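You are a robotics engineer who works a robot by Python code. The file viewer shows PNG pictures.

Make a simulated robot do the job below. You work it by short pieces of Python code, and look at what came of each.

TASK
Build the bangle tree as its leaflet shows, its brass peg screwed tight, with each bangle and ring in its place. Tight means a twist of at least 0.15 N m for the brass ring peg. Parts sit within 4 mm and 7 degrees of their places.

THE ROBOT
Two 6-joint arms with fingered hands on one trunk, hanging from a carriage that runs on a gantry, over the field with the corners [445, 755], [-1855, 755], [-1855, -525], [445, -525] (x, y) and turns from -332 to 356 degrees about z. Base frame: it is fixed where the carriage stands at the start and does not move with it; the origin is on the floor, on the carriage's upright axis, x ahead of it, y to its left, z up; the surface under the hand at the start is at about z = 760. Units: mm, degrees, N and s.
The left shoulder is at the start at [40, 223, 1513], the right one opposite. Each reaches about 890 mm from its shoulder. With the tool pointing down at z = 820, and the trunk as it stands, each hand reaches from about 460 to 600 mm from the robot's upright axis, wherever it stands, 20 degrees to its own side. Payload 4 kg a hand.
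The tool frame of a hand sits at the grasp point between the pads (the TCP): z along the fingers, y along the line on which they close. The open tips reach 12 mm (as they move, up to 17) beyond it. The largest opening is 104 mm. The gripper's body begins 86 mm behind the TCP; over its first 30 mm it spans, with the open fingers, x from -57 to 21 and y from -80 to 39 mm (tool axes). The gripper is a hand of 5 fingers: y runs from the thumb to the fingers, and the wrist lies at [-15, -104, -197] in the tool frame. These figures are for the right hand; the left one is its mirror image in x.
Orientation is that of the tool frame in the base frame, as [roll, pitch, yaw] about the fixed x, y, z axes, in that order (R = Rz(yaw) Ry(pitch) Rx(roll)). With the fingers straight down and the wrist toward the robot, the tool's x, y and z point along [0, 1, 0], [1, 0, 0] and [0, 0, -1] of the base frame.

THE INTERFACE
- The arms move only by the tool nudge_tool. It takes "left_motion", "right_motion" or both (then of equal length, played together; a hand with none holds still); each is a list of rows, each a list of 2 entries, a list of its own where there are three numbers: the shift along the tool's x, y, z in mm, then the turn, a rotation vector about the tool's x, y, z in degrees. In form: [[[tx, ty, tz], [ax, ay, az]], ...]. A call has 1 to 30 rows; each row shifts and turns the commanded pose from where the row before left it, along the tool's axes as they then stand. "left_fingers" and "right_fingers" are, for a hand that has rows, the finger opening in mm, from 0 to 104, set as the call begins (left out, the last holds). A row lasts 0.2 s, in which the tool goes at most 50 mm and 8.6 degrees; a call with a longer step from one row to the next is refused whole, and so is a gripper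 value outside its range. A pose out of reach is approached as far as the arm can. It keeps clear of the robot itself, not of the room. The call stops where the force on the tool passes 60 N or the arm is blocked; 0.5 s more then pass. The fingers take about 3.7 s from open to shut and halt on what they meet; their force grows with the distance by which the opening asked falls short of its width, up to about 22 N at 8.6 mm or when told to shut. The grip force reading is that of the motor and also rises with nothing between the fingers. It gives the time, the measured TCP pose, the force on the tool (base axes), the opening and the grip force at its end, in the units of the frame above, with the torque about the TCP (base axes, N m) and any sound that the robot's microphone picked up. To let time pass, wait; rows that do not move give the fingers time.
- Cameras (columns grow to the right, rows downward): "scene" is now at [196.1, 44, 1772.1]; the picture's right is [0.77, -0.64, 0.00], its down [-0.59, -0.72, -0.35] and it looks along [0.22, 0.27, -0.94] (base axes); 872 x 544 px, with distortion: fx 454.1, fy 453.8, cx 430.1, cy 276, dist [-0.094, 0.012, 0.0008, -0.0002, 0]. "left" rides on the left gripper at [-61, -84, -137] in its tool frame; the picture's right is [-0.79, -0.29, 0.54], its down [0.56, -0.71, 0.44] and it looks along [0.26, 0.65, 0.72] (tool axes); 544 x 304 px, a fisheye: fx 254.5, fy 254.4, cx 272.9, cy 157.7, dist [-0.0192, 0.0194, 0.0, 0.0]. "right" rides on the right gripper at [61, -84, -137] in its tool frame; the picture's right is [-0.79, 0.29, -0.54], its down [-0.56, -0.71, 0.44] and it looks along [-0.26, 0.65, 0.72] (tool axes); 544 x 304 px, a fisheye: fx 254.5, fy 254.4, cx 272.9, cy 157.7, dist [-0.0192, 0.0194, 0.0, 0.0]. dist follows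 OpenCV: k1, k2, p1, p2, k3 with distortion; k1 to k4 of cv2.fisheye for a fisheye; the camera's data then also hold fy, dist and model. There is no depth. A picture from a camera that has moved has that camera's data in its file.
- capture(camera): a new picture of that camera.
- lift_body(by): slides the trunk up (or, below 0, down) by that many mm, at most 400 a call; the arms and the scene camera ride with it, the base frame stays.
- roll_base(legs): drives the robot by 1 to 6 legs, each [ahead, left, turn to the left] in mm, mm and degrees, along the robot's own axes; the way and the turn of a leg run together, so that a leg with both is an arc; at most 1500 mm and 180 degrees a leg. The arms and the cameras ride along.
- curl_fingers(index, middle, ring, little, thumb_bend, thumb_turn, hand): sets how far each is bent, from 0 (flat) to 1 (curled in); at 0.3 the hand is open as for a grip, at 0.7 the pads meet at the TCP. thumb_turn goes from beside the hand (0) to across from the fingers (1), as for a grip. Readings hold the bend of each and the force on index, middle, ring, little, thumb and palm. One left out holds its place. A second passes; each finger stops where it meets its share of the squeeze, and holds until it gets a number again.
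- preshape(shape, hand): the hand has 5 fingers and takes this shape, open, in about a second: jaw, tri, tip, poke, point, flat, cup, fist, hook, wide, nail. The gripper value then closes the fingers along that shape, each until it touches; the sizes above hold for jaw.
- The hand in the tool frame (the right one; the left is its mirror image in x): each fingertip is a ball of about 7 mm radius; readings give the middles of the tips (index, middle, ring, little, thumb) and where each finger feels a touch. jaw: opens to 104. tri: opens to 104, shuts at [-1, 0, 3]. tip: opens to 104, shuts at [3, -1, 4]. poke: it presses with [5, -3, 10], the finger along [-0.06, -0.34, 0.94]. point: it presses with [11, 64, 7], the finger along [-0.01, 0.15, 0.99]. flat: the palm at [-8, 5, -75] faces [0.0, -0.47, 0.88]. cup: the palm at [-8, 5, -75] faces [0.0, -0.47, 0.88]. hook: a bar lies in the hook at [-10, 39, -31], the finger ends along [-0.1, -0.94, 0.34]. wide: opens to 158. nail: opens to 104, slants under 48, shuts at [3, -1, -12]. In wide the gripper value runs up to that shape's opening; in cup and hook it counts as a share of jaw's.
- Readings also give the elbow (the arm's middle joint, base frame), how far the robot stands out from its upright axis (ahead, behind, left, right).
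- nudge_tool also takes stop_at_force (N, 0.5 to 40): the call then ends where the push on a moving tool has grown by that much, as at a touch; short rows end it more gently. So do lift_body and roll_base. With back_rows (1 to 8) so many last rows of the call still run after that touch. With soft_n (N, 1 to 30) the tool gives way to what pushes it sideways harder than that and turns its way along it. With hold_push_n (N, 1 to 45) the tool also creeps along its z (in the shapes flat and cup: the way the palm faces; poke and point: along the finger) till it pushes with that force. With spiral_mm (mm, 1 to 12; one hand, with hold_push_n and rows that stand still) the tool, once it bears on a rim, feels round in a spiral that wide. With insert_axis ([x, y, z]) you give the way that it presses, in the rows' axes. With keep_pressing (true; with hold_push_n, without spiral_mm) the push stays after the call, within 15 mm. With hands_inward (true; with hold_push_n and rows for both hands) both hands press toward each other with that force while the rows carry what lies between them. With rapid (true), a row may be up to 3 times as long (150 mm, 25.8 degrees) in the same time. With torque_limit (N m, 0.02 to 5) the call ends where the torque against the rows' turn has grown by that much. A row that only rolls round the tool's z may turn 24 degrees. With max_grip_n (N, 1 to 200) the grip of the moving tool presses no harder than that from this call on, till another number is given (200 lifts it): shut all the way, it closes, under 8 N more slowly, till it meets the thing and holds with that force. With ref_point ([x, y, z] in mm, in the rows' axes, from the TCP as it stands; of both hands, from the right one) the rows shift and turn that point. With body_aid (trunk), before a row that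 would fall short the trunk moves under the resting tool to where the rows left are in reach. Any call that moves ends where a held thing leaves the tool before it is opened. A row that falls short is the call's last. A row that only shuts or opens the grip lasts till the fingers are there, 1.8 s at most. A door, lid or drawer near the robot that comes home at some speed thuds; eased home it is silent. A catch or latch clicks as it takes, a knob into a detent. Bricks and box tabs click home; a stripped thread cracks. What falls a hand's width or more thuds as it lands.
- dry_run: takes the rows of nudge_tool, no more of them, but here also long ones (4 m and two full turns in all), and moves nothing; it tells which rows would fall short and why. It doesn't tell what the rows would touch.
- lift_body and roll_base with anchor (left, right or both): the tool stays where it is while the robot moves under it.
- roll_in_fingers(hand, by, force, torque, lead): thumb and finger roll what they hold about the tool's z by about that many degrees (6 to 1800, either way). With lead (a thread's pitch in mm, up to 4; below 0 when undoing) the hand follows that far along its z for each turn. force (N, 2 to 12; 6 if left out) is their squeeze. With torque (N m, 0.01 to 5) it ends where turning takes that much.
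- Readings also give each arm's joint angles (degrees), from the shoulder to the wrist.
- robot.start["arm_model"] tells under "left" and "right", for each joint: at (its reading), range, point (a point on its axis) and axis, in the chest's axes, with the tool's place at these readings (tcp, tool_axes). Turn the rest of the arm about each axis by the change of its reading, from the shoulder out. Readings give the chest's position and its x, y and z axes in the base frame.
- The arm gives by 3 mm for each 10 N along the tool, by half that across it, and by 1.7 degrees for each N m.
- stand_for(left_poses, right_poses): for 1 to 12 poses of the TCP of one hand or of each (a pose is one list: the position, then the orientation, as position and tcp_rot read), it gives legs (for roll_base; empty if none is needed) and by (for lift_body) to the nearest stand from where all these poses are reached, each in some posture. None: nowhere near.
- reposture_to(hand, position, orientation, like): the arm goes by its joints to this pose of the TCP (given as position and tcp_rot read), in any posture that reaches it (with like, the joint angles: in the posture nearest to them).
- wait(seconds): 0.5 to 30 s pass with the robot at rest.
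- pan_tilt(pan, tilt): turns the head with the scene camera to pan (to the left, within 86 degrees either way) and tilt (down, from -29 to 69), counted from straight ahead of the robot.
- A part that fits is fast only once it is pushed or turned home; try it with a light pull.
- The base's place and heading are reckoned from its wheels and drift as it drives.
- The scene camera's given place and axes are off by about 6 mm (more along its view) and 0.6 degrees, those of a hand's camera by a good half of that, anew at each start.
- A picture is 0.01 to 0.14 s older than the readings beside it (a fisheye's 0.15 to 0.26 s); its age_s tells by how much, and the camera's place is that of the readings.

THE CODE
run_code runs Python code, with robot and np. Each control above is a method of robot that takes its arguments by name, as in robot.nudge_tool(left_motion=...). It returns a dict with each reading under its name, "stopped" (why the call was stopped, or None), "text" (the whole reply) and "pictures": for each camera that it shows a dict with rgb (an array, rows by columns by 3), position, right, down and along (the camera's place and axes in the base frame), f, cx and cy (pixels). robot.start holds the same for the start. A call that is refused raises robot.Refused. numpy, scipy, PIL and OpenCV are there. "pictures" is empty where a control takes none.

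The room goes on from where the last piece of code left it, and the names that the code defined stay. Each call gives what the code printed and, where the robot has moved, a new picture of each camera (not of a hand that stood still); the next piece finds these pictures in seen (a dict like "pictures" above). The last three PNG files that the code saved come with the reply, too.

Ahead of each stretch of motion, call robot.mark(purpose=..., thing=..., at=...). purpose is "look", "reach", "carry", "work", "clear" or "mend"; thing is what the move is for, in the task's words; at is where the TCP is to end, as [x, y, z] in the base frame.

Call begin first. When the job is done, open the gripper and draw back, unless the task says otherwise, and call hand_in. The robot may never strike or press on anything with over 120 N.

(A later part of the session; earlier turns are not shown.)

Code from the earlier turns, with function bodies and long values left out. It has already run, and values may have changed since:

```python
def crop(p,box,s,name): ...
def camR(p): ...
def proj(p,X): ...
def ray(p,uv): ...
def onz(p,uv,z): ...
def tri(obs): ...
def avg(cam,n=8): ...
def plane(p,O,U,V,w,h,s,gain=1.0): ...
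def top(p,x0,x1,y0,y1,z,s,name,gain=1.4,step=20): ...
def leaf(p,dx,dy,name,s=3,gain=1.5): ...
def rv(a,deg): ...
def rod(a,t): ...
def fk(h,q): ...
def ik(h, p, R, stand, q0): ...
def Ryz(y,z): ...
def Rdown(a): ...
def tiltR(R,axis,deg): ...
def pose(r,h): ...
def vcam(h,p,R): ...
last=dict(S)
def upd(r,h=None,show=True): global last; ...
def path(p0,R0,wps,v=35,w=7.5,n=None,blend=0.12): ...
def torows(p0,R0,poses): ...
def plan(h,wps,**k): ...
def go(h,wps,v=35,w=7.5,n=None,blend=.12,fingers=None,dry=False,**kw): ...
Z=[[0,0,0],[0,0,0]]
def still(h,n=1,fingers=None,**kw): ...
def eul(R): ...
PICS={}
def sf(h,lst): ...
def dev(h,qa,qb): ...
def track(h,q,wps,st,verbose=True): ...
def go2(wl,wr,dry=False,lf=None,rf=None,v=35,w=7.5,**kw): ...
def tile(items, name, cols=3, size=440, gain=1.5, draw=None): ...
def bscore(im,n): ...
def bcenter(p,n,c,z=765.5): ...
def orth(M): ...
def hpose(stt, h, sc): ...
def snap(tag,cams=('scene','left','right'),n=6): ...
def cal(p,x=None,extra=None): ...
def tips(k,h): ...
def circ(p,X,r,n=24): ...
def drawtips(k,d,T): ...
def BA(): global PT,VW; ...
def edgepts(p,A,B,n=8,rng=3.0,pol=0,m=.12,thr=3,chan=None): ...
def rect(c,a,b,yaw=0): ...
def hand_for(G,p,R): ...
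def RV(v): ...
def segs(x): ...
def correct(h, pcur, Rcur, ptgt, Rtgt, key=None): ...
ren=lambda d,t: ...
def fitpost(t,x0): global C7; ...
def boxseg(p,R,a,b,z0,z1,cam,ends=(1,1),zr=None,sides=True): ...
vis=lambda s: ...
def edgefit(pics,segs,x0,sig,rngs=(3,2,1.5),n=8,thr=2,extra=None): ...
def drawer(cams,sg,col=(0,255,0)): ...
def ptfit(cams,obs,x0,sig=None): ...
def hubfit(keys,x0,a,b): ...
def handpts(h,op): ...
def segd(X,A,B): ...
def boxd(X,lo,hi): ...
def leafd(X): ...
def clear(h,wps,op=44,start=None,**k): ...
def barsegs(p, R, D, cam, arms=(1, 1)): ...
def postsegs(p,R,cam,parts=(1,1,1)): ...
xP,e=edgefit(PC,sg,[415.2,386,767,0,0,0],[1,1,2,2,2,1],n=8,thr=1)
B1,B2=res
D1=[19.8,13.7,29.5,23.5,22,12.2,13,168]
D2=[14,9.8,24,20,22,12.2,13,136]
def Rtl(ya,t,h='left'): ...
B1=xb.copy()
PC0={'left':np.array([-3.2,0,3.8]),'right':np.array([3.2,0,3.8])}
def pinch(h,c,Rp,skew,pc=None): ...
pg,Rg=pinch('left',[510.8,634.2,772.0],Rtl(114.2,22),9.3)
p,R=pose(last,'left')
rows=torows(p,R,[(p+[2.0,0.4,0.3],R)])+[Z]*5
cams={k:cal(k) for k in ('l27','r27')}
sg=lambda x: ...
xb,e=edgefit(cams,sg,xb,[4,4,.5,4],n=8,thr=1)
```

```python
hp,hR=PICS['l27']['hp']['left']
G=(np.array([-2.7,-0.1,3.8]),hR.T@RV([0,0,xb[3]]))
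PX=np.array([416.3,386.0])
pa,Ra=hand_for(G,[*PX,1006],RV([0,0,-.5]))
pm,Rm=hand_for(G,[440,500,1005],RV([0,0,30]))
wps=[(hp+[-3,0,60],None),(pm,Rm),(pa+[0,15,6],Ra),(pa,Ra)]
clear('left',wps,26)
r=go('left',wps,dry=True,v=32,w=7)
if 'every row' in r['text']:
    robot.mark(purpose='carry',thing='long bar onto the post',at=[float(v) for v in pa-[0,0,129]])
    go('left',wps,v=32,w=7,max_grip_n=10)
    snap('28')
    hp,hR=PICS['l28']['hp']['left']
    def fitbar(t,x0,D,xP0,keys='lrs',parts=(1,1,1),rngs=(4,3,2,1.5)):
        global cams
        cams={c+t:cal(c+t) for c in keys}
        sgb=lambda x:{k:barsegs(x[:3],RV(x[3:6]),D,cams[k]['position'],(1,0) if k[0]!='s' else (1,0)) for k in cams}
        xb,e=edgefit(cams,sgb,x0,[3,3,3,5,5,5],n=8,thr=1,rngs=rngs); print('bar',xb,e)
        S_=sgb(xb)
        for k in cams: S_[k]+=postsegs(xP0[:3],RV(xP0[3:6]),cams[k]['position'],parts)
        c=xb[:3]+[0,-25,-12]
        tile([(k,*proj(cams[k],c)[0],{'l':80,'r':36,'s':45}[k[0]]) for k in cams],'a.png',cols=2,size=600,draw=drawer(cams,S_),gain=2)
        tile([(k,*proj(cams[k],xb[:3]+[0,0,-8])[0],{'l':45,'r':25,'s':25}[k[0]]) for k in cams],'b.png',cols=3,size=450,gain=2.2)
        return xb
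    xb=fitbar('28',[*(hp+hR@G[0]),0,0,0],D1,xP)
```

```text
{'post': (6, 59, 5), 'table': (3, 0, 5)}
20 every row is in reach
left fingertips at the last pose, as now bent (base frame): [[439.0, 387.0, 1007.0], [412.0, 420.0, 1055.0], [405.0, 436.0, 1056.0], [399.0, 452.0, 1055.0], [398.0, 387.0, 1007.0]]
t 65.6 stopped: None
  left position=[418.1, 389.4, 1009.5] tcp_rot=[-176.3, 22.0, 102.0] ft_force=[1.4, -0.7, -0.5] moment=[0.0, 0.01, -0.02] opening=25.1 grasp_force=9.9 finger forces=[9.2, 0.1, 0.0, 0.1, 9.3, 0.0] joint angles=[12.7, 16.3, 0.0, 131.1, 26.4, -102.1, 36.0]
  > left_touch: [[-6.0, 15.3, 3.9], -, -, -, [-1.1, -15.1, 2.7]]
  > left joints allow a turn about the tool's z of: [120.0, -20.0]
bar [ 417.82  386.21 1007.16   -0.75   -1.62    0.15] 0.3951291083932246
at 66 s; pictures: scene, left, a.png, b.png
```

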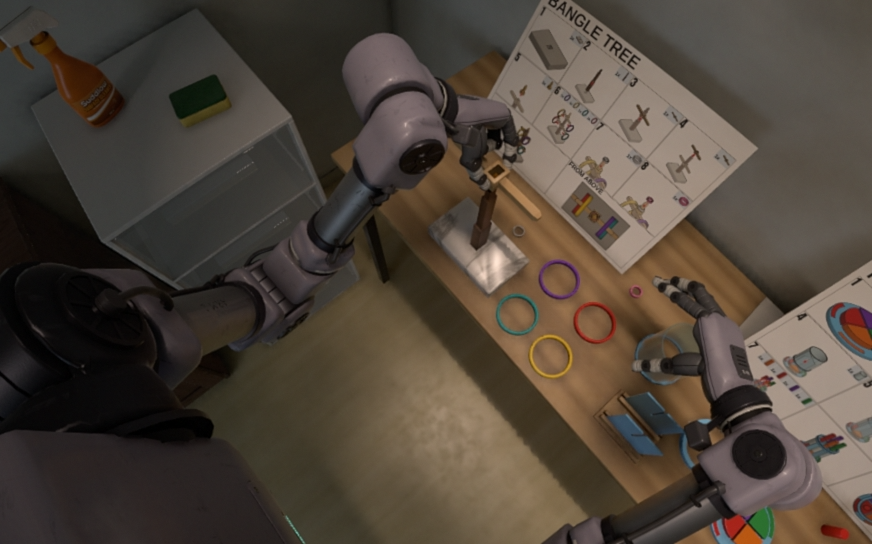

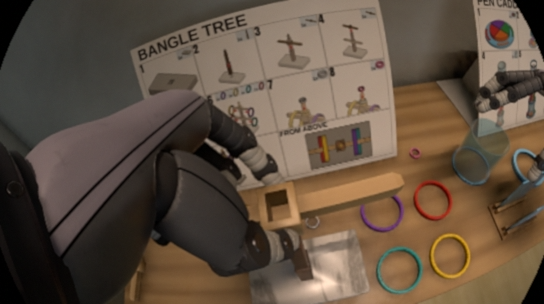

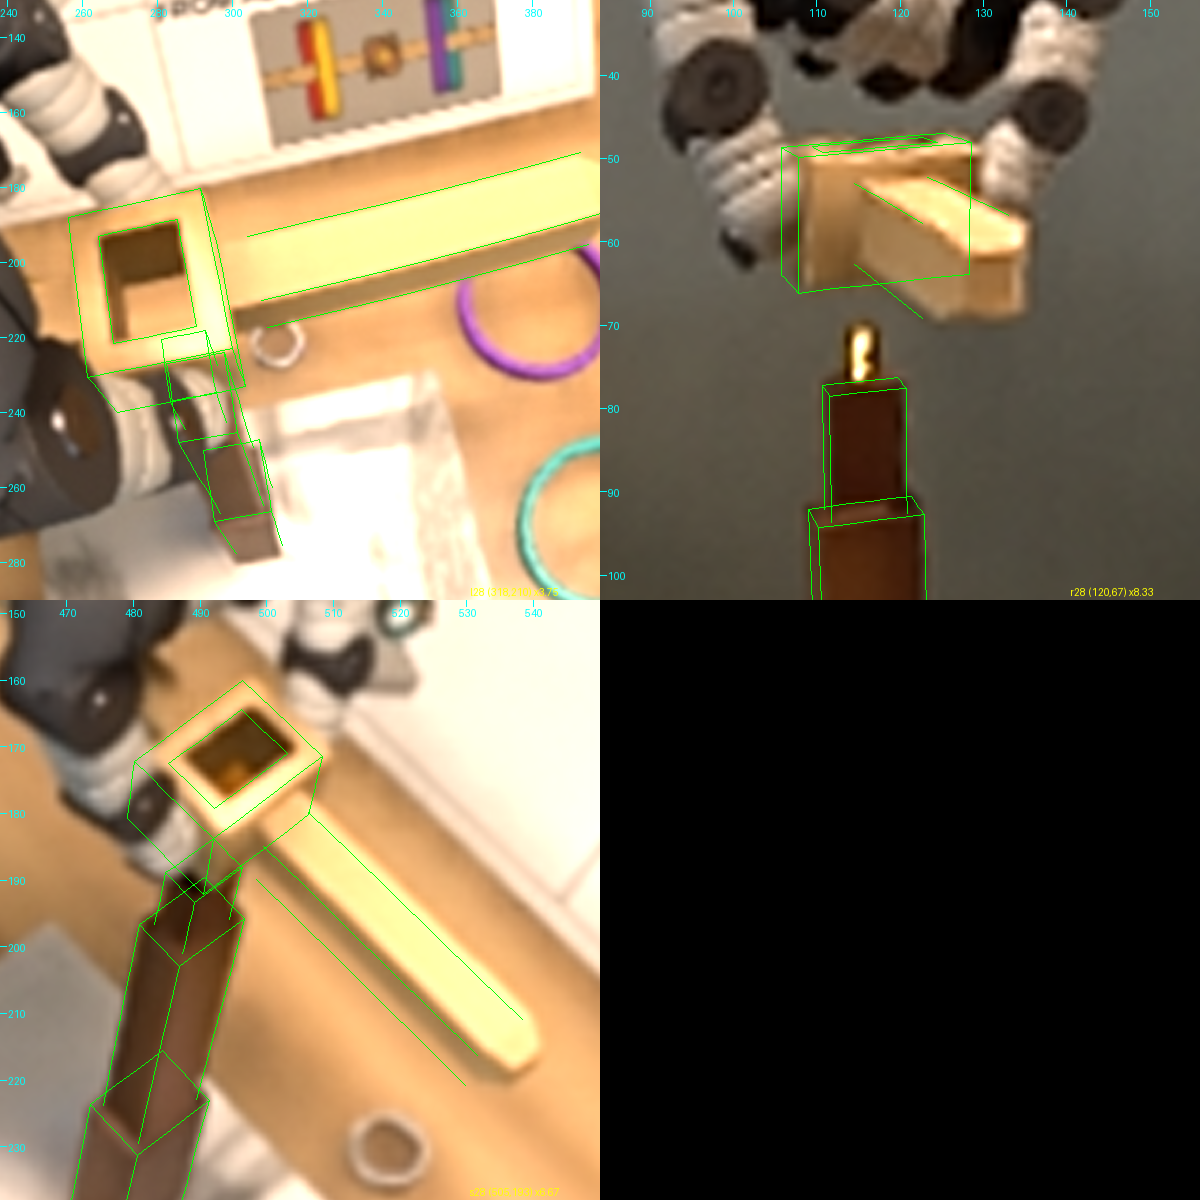

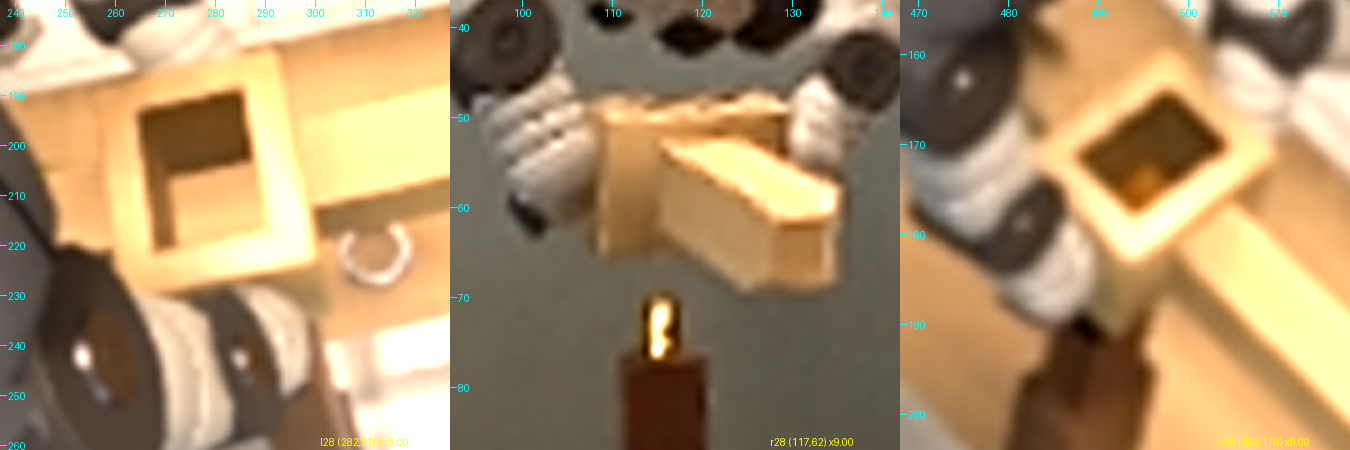

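```python
def postsegs(p,R,cam,parts=(1,1,1),zmax=999):
    o=[]
    for on,a,b,z0,z1 in zip(parts,(23.7,19.2,13.7),(17.7,13.2,9.3),(24,103,192),(100,190,212)):
        if on and zmax>z0+5:
            o+=boxseg(p,R,a,b,z0,z1,cam,(0,0),(z0,min(z1,zmax)))
            if zmax>z1:
                c=R.T@(cam-p)
                for s in (1,-1):
                    o.append((p+R@[s*a/2,-b/2,z1],p+R@[s*a/2,b/2,z1],s*c[0]>a/2)); o.append((p+R@[-a/2,s*b/2,z1],p+R@[a/2,s*b/2,z1],s*c[1]>b/2))
    return o
def fitbar(t,x0,D,zs=150,zr=999,rngs=(3,2,1.5)):
    global cams,xP
    cams={c+t:cal(c+t) for c in 'lrs'}
    sgb=lambda x:{k:barsegs(x[:3]+(x[6:9] if k[0]=='l' else 0),RV(x[3:6]),D,cams[k]['position'],(1,0)) for k in cams}
    xb,e=edgefit(cams,sgb,[*x0[:6],0,0,0],[3,3,3,5,5,5,1.5,1.5,1.5],n=8,thr=1,rngs=rngs); print('bar',xb,e)
    sgp=lambda x:{k:postsegs(x[:3],RV(x[3:6]),cams[k]['position'],zmax=zs if k[0]=='s' else zr) for k in cams if k[0]!='l'}
    xP,e=edgefit(cams,sgp,[416.3,386,766,0,0,-.5],[1,1,1,1,1,.5],n=10,thr=1); print('post',xP,e,'shoulder',xP[:3]+RV(xP[3:])@[0,0,190])
    S_=sgb(xb)
    for k,v in sgp(xP).items(): S_[k]+=v
    c=xb[:3]+[0,-25,-12]
    tile([(k,*proj(cams[k],c)[0],{'l':80,'r':36,'s':45}[k[0]]) for k in cams],'a.png',cols=3,size=450,draw=drawer(cams,S_),gain=1.6)
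    tile([(k,*proj(cams[k],xb[:3]+[0,0,-4])[0],{'l':40,'r':22,'s':22}[k[0]]) for k in cams],'b.png',cols=3,size=450,gain=1.7)
    return xb
xb=fitbar('28',xb+[1,0,0,0,0,0],D1)
top_=xP[:3]+RV(xP[3:])@[0,0,200]
pt,Rt=correct('left',xb[:3],RV(xb[3:6]),[top_[0],top_[1],971],RV([0,0,-.5]),'l28')
go('left',[(pt+[0,0,26],Rt),(pt,Rt)],v=8,w=2,stop_at_force=3)
snap('29')
xb=fitbar('29',[top_[0],top_[1],971,0,0,0],D1,zr=185)
```

```text
bar [ 420.33  386.06 1007.32    0.76   -1.45    0.71   -2.69    0.36    0.16] 0.2855080919338483
post [416.33 385.92 765.92   0.38  -0.12  -0.03] 0.19783384068204027 shoulder [415.95 384.67 955.92]
t 67.7 stopped: None
  left position=[413.7, 390.5, 972.2] tcp_rot=[-174.5, 22.4, 101.7] ft_force=[0.9, 0.4, -1.4] moment=[-0.01, 0.03, 0.01] opening=25.1 grasp_force=10.1 finger forces=[9.4, 0.1, 0.0, 0.1, 9.3, 0.0] joint angles=[8.5, 16.7, 0.0, 128.6, 27.1, -97.1, 34.3]
  > left_touch: [[-6.1, 15.2, 4.1], -, -, -, [-1.4, -14.9, 2.5]]
  > left joints allow a turn about the tool's z of: [120.0, -30.0]
bar [415.28 386.84 970.09  -0.1    0.72  -0.66   8.17   0.62 -13.12] 0.26705811092237214
post [417.29 386.3  765.68   0.35  -0.16  -0.01] 0.21195168286345162 shoulder [416.77 385.15 955.68]
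at 68 s; pictures: scene, left, a.png, b.png
```

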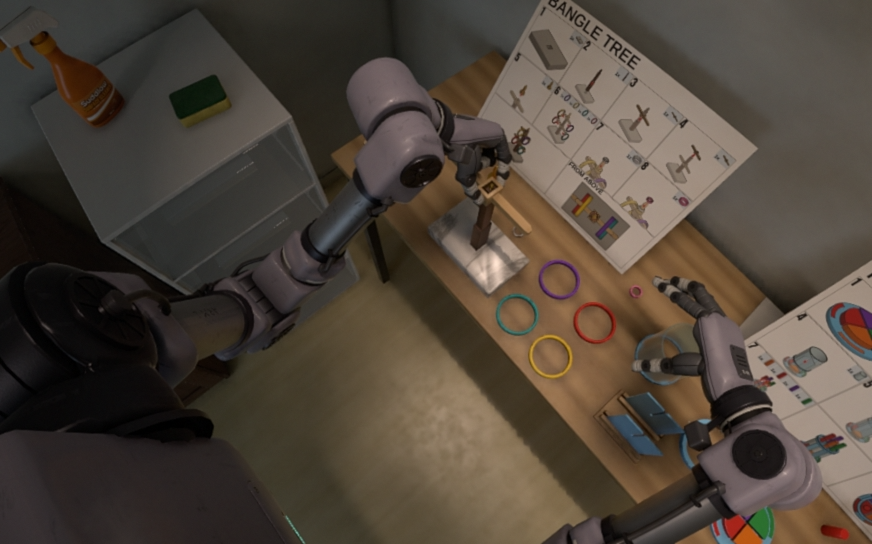

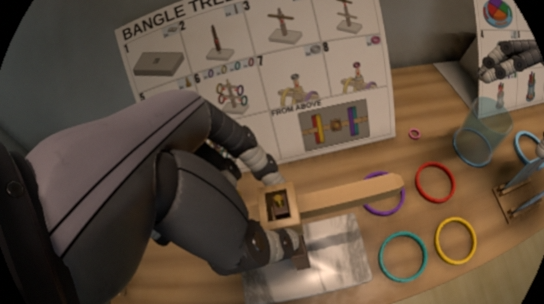

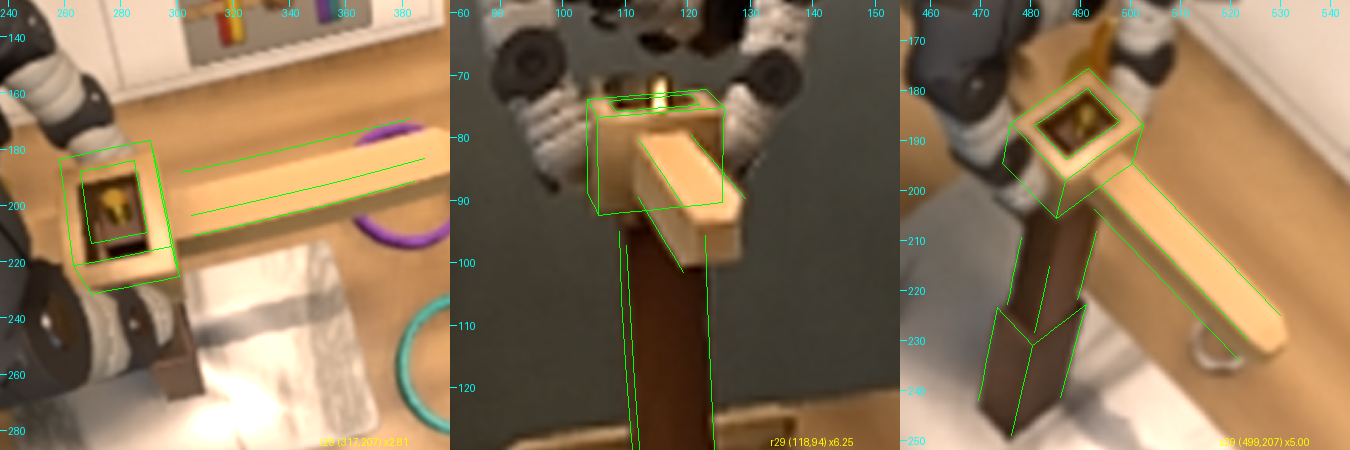

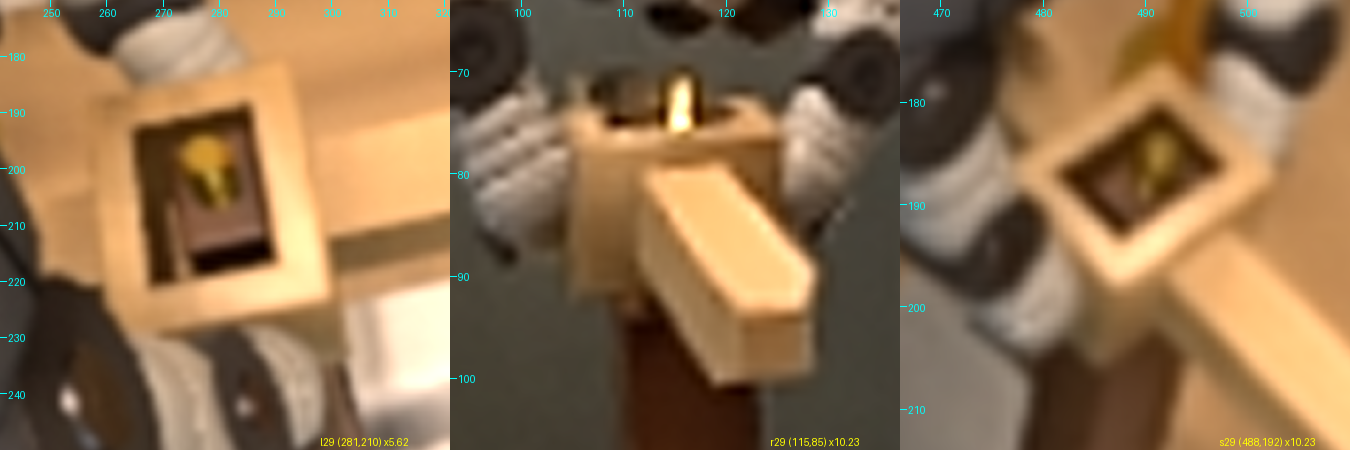

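```python
p,R=pose(last,'left'); pt=p+[1.0,-1.5,0]
for z in (988,978,956): print(R.T@(np.array([416.5,385.2,z])-(pt-[0,0,93])))
rows=torows(p,R,[(pt,R)]+[(pt-[0,0,d],R) for d in (1,2.5,4.5,7,10,14,18,22,26)])
upd(robot.nudge_tool(left_motion=rows,stop_at_force=3),'left')
snap('30')
hp,hR=PICS['l30']['hp']['left']
xb=fitbar('30',[*(hp+hR@G[0]),0,0,0],D1,zs=125,zr=160)
```

```text
[-45.24  -8.5  -98.67]
[-41.43  -7.62 -89.47]
[-33.04  -5.67 -69.22]
t 69.4 stopped: stopped in row 6 (left hand): the force on the tool changed by as much as was asked; the commanded pose now lies on the row's line, as far along as the tool got
  left position=[414.3, 388.2, 968.6] tcp_rot=[-174.6, 22.4, 101.7] ft_force=[0.2, 0.8, 1.4] moment=[-0.02, -0.01, 0.0] opening=25.0 grasp_force=10.1 finger forces=[9.6, 0.0, 0.0, 0.0, 9.6, 0.1] joint angles=[8.3, 16.0, 0.0, 128.3, 26.4, -96.7, 33.7]
  > left_touch: [[-5.9, 14.6, 4.2], -, -, -, [-1.1, -15.2, 3.7]]
  > left joints allow a turn about the tool's z of: [120.0, -40.0]
  > stopped in row 6 (left hand): the force on the tool changed by as much as was asked; the commanded pose now lies on the row's line, as far along as the tool got
bar [415.69 385.12 967.79   0.48  -0.41  -0.72  -1.94   0.19  -0.43] 0.26869385466417833
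post [417.16 386.23 765.67   0.11  -0.26   0.68] 0.23679668911539928 shoulder [416.31 385.86 955.66]
at 69 s; pictures: scene, left, a.png, b.png
```

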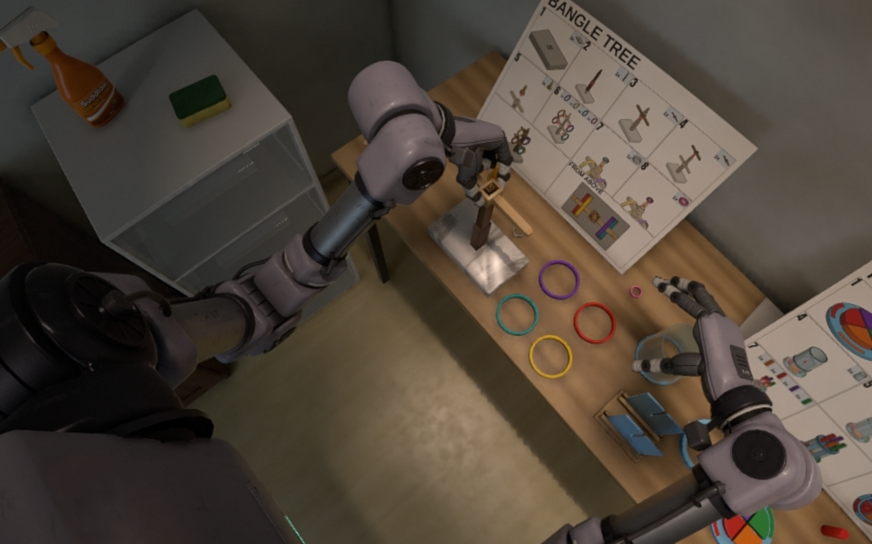

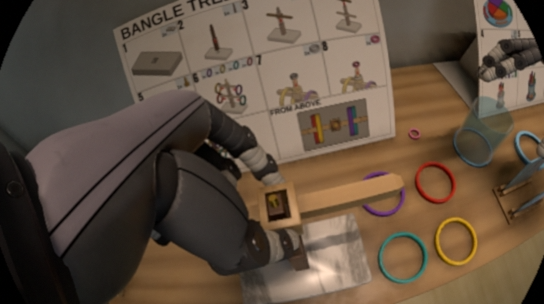

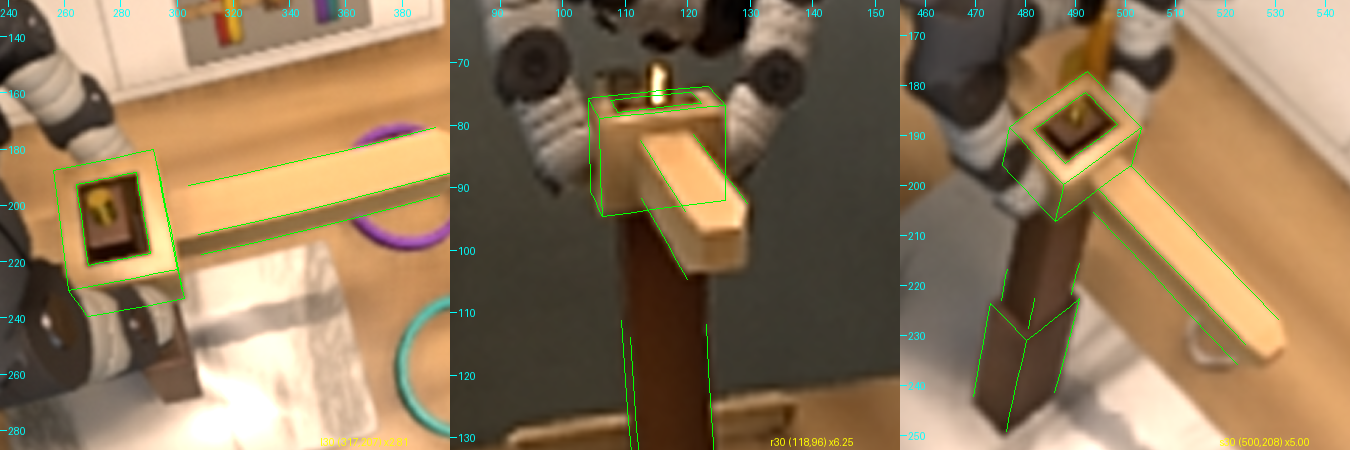

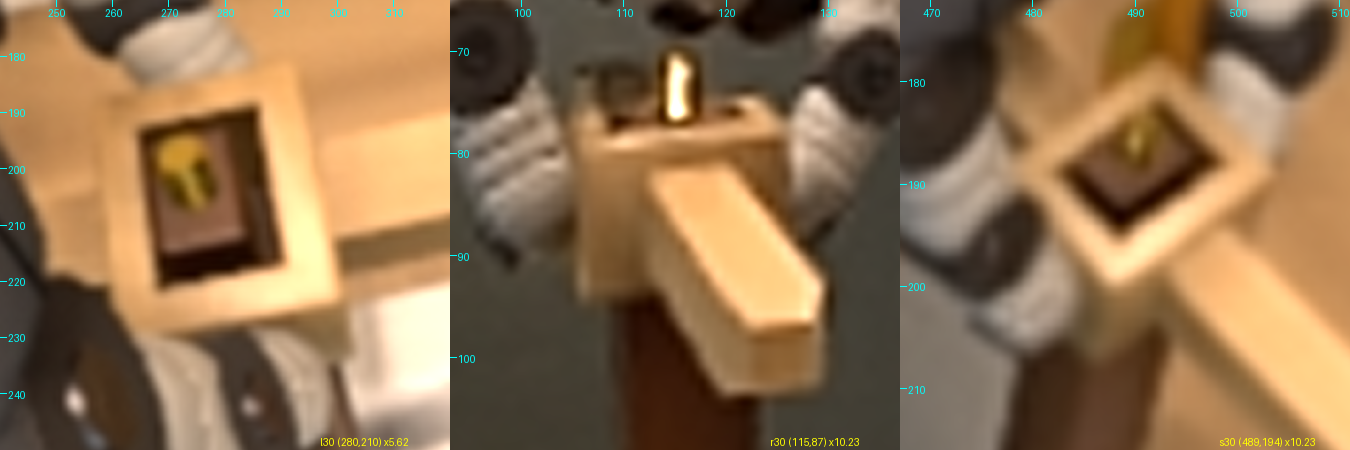

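```python
p,R=pose(last,'left')
rows=torows(p,R,[(p+[0.3,0.3,1.6],R),(p+[1.0,1.1,1.2],R)])
upd(robot.nudge_tool(left_motion=rows),'left')
snap('31',n=3)
still('left',3,hold_push_n=2.5,spiral_mm=3,insert_axis=[float(v) for v in R.T@[0,0,-1]])
snap('32')
tile([('l31',280,210,40),('l32',280,190,90),('r32',120,120,70),('s32',487,205,45)],'a.png',cols=2,size=560,gain=1.7)
```

```text
t 70.1 stopped: None
  left position=[414.6, 389.2, 970.2] tcp_rot=[-174.6, 22.4, 101.7] ft_force=[-0.3, 0.3, 0.9] moment=[0.0, 0.0, -0.01] opening=25.0 grasp_force=9.8 finger forces=[9.3, 0.0, 0.0, 0.0, 9.5, 0.0] joint angles=[8.6, 15.9, 0.0, 128.0, 26.4, -96.9, 33.6]
  > left_touch: [[-6.0, 14.8, 4.2], -, -, -, [-1.7, -15.4, 2.5]]
  > left joints allow a turn about the tool's z of: [120.0, -40.0]
t 87.1 stopped: None
  left position=[415.2, 386.2, 968.2] tcp_rot=[-174.5, 22.4, 101.7] ft_force=[0.9, 0.4, 1.1] moment=[-0.03, 0.02, 0.02] opening=25.0 grasp_force=9.8 finger forces=[9.5, 0.0, 0.1, 0.1, 9.6, 0.0] joint angles=[8.8, 14.9, 0.0, 127.9, 25.6, -97.2, 33.1]
  > left_mean force: [-0.05, -0.06, 1.37]
  > left_touch: [[-5.6, 15.6, 4.7], -, -, -, [-1.3, -15.2, 3.1]]
  > right_mean force: [-0.02, 0.04, 0.06]
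  > left joints allow a turn about the tool's z of: [120.0, -40.0]
  > the left tool went since the first touch: [-0.2, -2.7, -0.5]
at 87 s; pictures: scene, a.png
```

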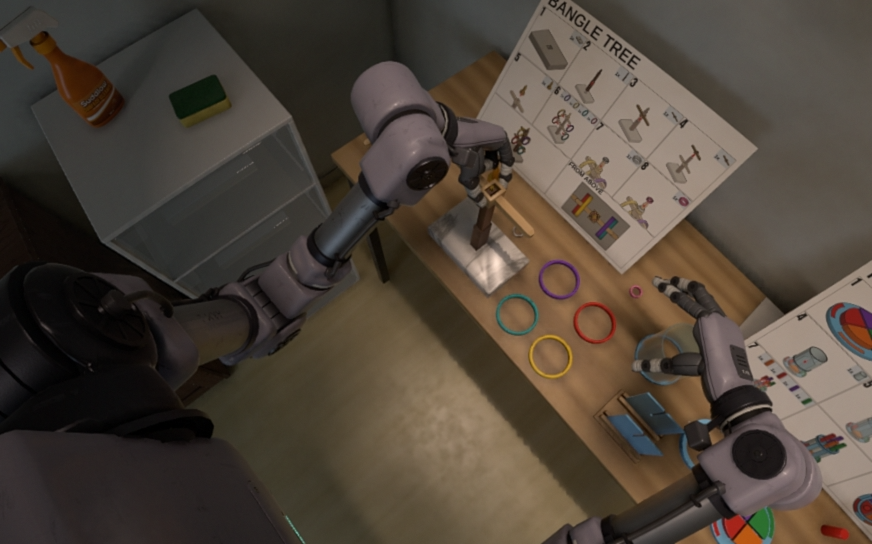

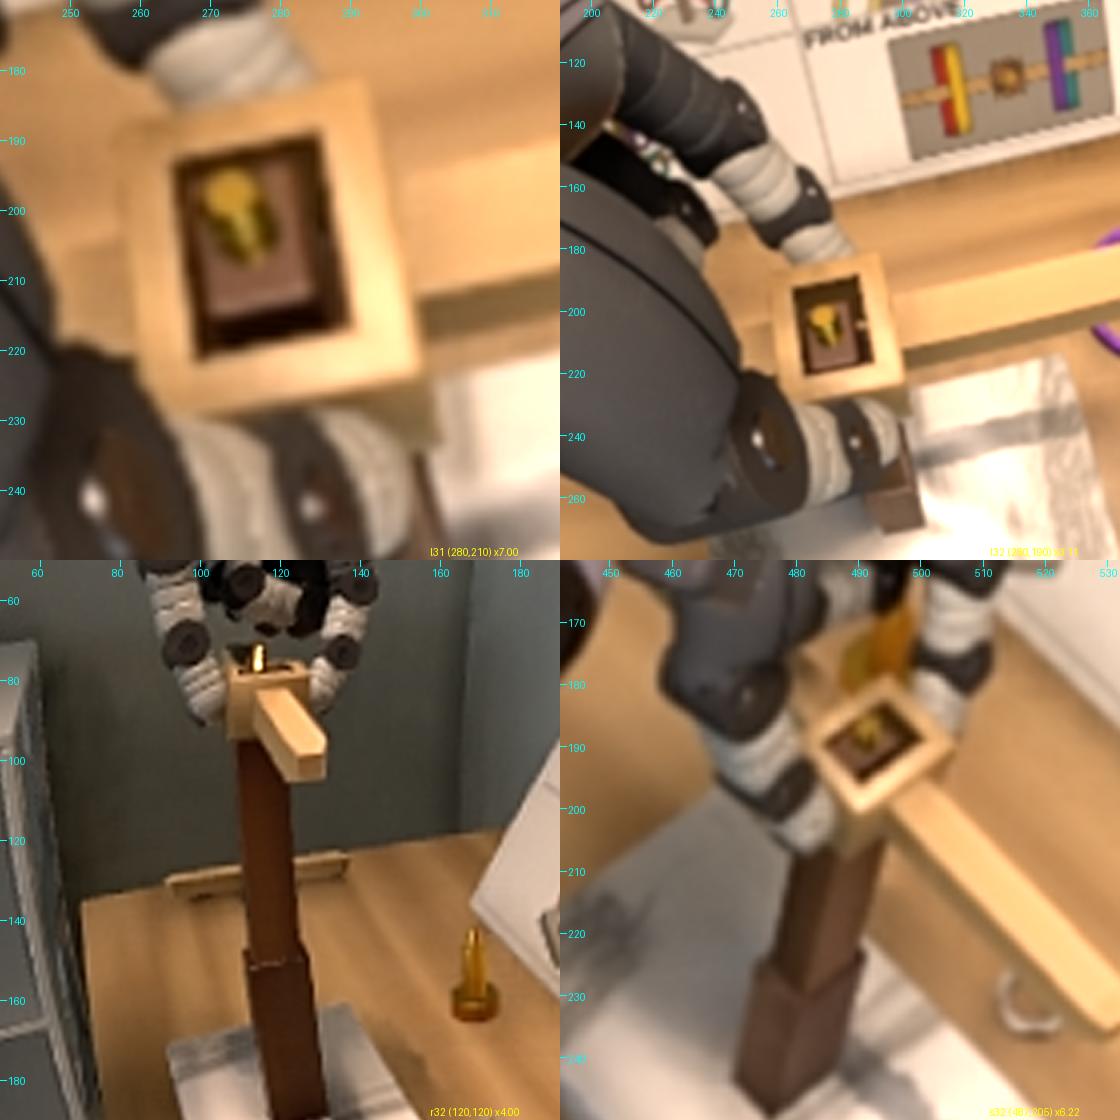

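```python
xb=fitbar('32',[417.5,383,967,0,0,0],D1,zs=150,zr=175)
p,R=pose(last,'left'); hubb=p+R@G[0]+[0,0,-11]
def about(p,R,c,rot,d=(0,0,0)): D=RV(rot); return c+D@(p-c)+np.array(d,float),D@R
seq=[about(p,R,hubb,np.array([3.2,2.6,0])*a,np.array([-3.0,3.0,0])*b) for a,b in ((.35,.15),(.7,.3),(1,.45),(1,.6),(1,.75),(1,.88),(1,1),(1,1),(1,1),(1,1))]
robot.mark(purpose='work',thing='fit the long bar onto the post',at=[414,389,880])
upd(robot.nudge_tool(left_motion=torows(p,R,seq),hold_push_n=2,insert_axis=[float(v) for v in R.T@[0,0,-1]]),'left')
snap('33')
tile([('l33',280,210,40),('r33',118,90,30),('s33',487,195,30)],'c.png',cols=3,size=450,gain=1.7)
```

```text
bar [416.98 382.65 966.71   0.58   1.81  -0.67   0.92  -0.09   0.79] 0.2603506765421173
post [414.98 384.7  765.6    0.55   0.14  -0.86] 0.20626832235226672 shoulder [415.42 382.89 955.59]
t 89.2 stopped: None
  left position=[412.4, 387.9, 966.2] tcp_rot=[-172.7, 19.1, 102.4] ft_force=[0.8, 0.3, 0.3] moment=[0.0, 0.02, 0.02] opening=25.0 grasp_force=10.2 finger forces=[9.5, 0.1, 0.1, 0.1, 9.3, 0.1] joint angles=[10.9, 12.1, 0.0, 127.0, 21.5, -102.2, 30.1]
  > left_mean force: [0.01, -0.16, 0.2]
  > left_touch: [[-6.4, 14.8, 3.6], -, -, -, [-1.5, -14.9, 3.2]]
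  > right_mean force: [0.1, 0.07, -0.3]
  > left joints allow a turn about the tool's z of: [110.0, -30.0]
at 89 s; pictures: scene, left, a.png, b.png, c.png
```

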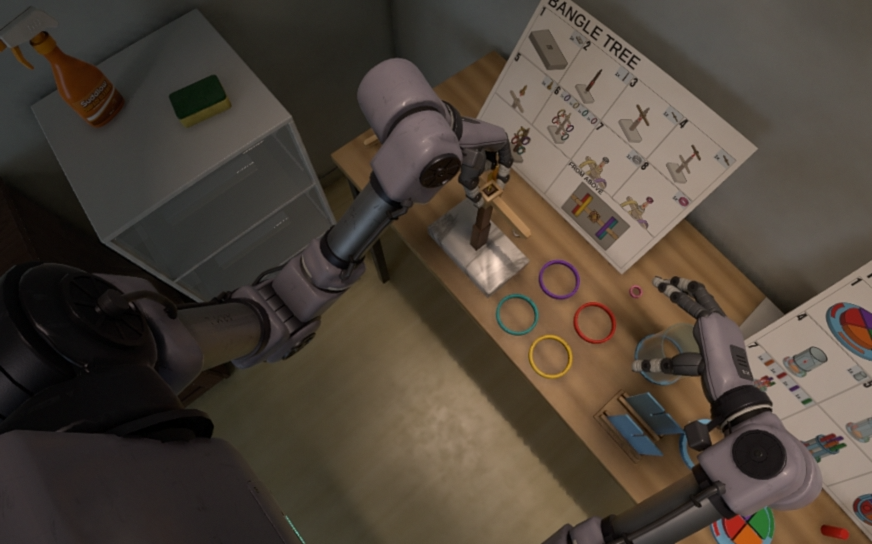

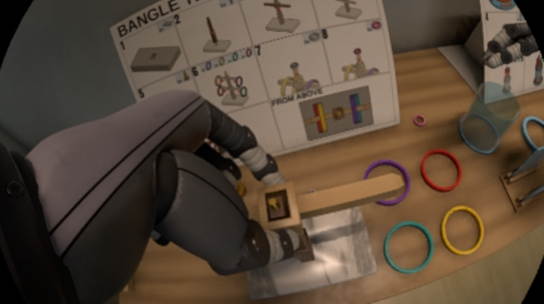

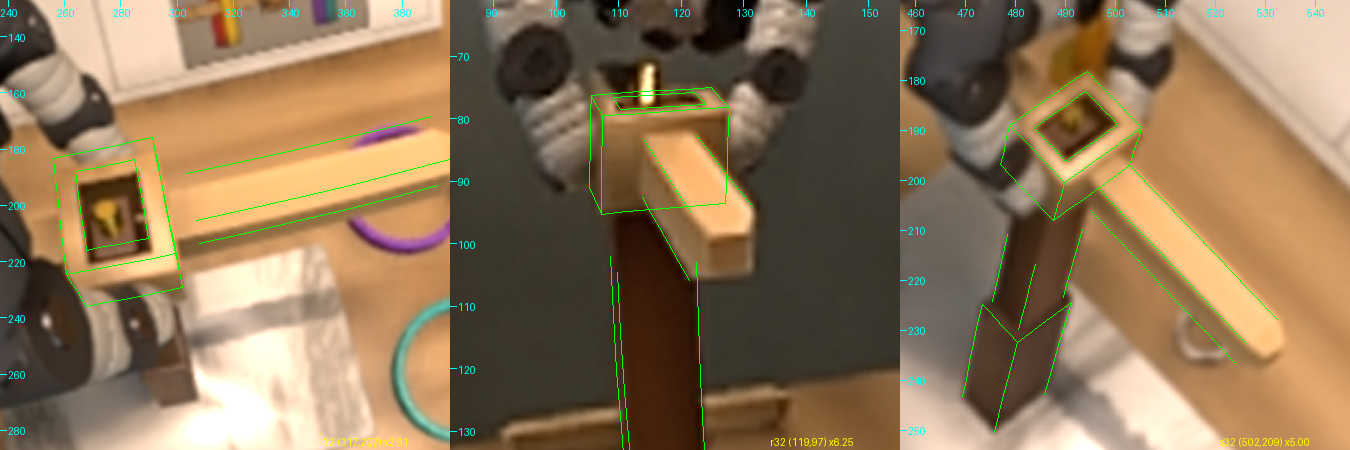

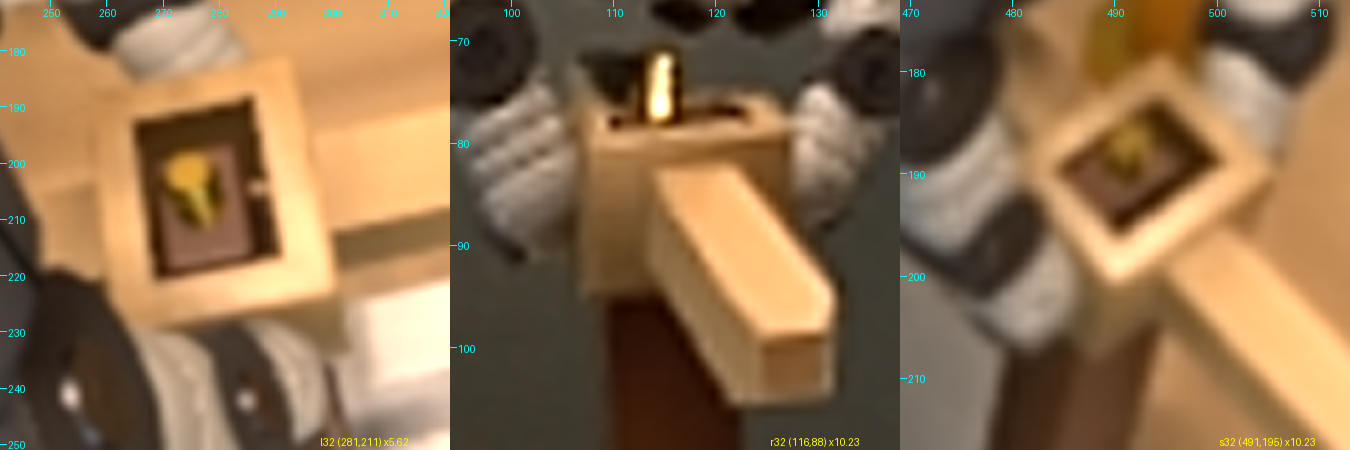

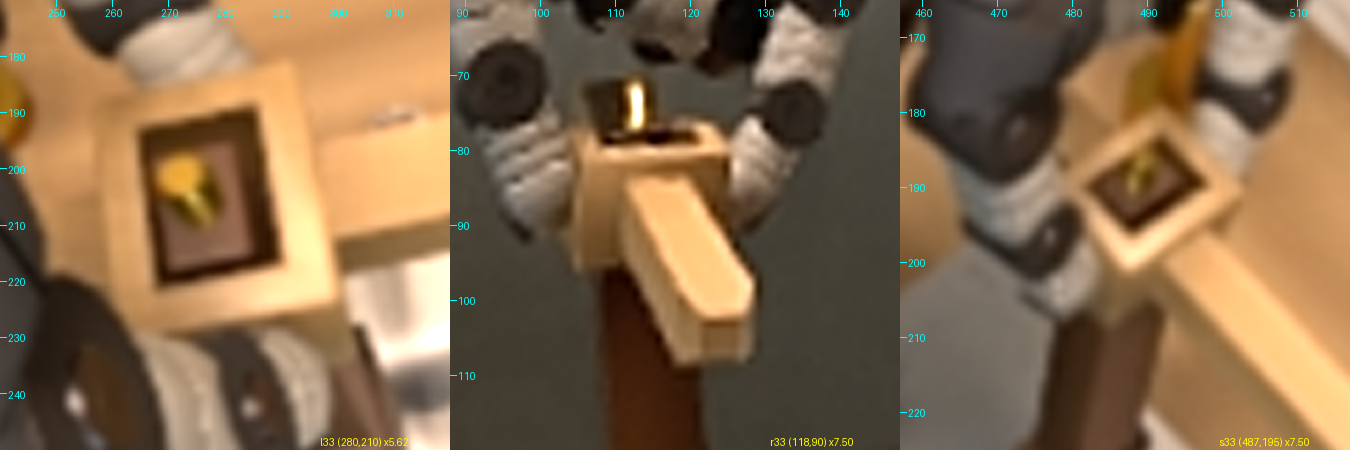

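```python
p,R=pose(last,'left'); hubb=p+R@G[0]+[0,0,-11]
seq=[about(p,R,hubb,np.array([-3.4,-2.8,0])*a,(2*b,0.6*b,-d)) for a,b,d in ((.1,0,1.5),(.4,0,3),(.75,.2,5),(1,.5,8),(1,.8,12),(1,1,17),(1,1,22),(1,1,27),(1,1,32),(1,1,37),(1,1,42),(1,1,47),(1,1,52),(1,1,56))]
robot.mark(purpose='carry',thing='long bar down the post',at=[414,389,879])
upd(robot.nudge_tool(left_motion=torows(p,R,seq),stop_at_force=3),'left')
snap('34')
tile([('l34',260,170,90),('r34',118,100,50),('s34',480,200,45)],'c.png',cols=3,size=450,gain=1.7)
```

```text
t 92.4 stopped: None
  left position=[412.4, 389.3, 910.2] tcp_rot=[-174.8, 23.0, 101.5] ft_force=[-0.5, 0.4, 0.0] moment=[-0.02, -0.02, 0.01] opening=25.0 grasp_force=9.8 finger forces=[9.5, 0.1, 0.0, 0.0, 9.4, 0.0] joint angles=[2.5, 14.5, 0.0, 122.7, 24.6, -86.0, 29.4]
  > left_touch: [[-5.4, 15.4, 4.1], -, -, -, [-0.9, -15.2, 3.6]]
  > left joints allow a turn about the tool's z of: [120.0, -60.0]
at 92 s; pictures: scene, left, c.png
```

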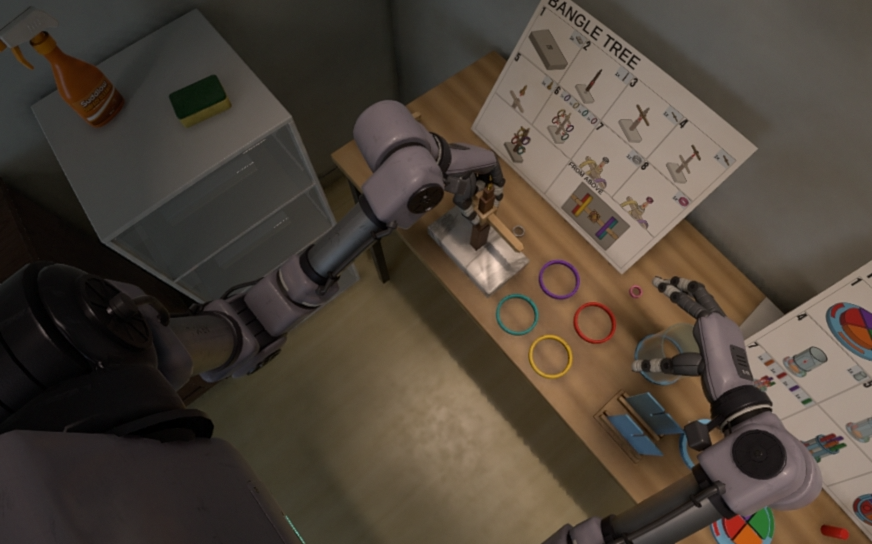

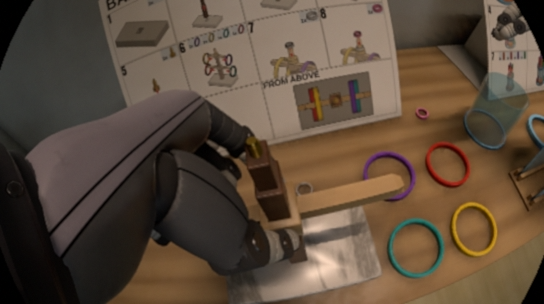

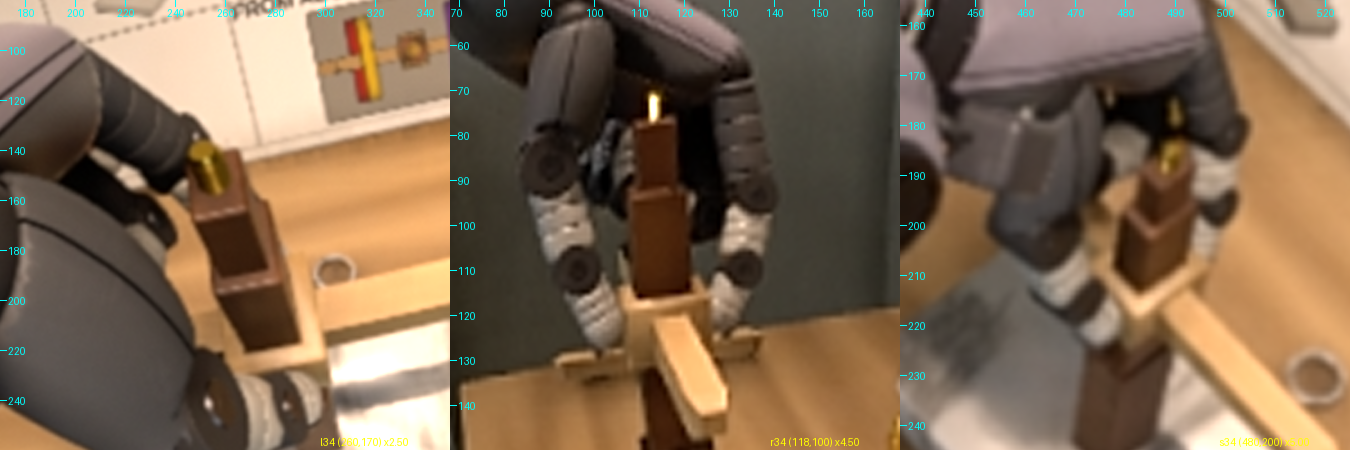

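```python
p,R=pose(last,'left')
go('left',[(p+[1.5,0,-38],None)],v=5,stop_at_force=4)
if last['left_position'][2]<882:
    snap('35',n=3)
    p,R=pose(last,'left')
    robot.mark(purpose='clear',thing='long bar',at=[float(v) for v in p+[0,45,45]])
    still('left',1,fingers=40)
    pg,Rg=pinch('left',[B2[0],B2[1],805],Rtl(B2[3],22),10.5)
    wps=[(p+[0,35,35],None),([425,560,890],Rtl(45,22)),(pg,Rg)]
    clear('left',wps,40)
    r=go('left',wps,dry=True)
    if 'every row' in r['text']:
        robot.mark(purpose='reach',thing='short bar of the bangle tree',at=[float(v) for v in pg-[0,0,33]])
        go('left',wps)
        snap('36'); print(tips('l36','left')[[0,4]])
        cams={k:cal(k) for k in ('l36','r36')}
        sg=lambda x:{k:barsegs(x[:3],RV([0,0,x[3]]),D2,cams[k]['position'],(1,0)) for k in ['l36']}
        xb,e=edgefit(cams,sg,[B2[0],B2[1],771.3,B2[3]],[4,4,.5,4],n=8,thr=1); print(xb,e)
        tile([('l36',300,205,80),('r36',122,135,70)],'a.png',cols=2,size=640,draw=drawer(cams,sg(xb)),gain=2)
```

```text
t 94.8 stopped: stopped in row 9 (left hand): the force on the tool changed by as much as was asked; the commanded pose now lies on the row's line, as far along as the tool got
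  left position=[415.5, 390.2, 879.1] tcp_rot=[-174.9, 23.0, 101.5] ft_force=[-0.8, -0.4, 1.5] moment=[0.0, -0.03, 0.0] opening=25.0 grasp_force=10.1 finger forces=[9.5, 0.1, 0.1, 0.1, 9.7, 0.0] joint angles=[0.8, 13.2, 0.0, 118.6, 23.5, -80.9, 26.7]
  > left_touch: [[-5.5, 15.0, 4.8], -, -, -, [-0.4, -15.7, 3.1]]
  > left joints allow a turn about the tool's z of: [120.0, -70.0]
  > stopped in row 9 (left hand): the force on the tool changed by as much as was asked; the commanded pose now lies on the row's line, as far along as the tool got
t 96.3 stopped: None
  left position=[414.8, 391.8, 878.3] tcp_rot=[-174.9, 22.9, 101.4] ft_force=[-0.1, -0.9, -0.6] moment=[-0.03, 0.0, -0.03] opening=39.7 grasp_force=0.0 finger forces=[0.1, 0.1, 0.0, 0.0, 0.0, 0.1] joint angles=[0.8, 13.1, 0.0, 118.5, 23.5, -80.9, 26.7]
  > left_mean force: [0.02, 0.15, 0.75]
  > right_mean force: [0.12, 0.06, 0.2]
  > left joints allow a turn about the tool's z of: [120.0, -70.0]
{'post': (4, 0, 18), 'table': (30, 59, 5)}
15 every row is in reach
left fingertips at the last pose, as now bent (base frame): [[459.0, 720.0, 806.0], [426.0, 690.0, 850.0], [408.0, 685.0, 852.0], [391.0, 682.0, 852.0], [456.0, 665.0, 808.0]]
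t 99.8 stopped: None
  left position=[452.8, 693.1, 809.2] tcp_rot=[-175.9, 21.8, -173.6] ft_force=[0.2, -0.2, 0.0] moment=[0.01, 0.01, 0.02] opening=39.4 grasp_force=0.0 finger forces=[0.1, 0.1, 0.1, 0.1, 0.0, 0.1] joint angles=[11.6, 25.4, 0.0, 77.2, -10.2, -72.5, 103.0]
  > left joints allow a turn about the tool's z of: [80.0, -90.0]
[[460.15 720.33 806.35]
 [456.7  664.85 808.39]]
[455.29 694.04 770.99  85.55] 0.21416269285216408
at 100 s; pictures: scene, left, a.png
```

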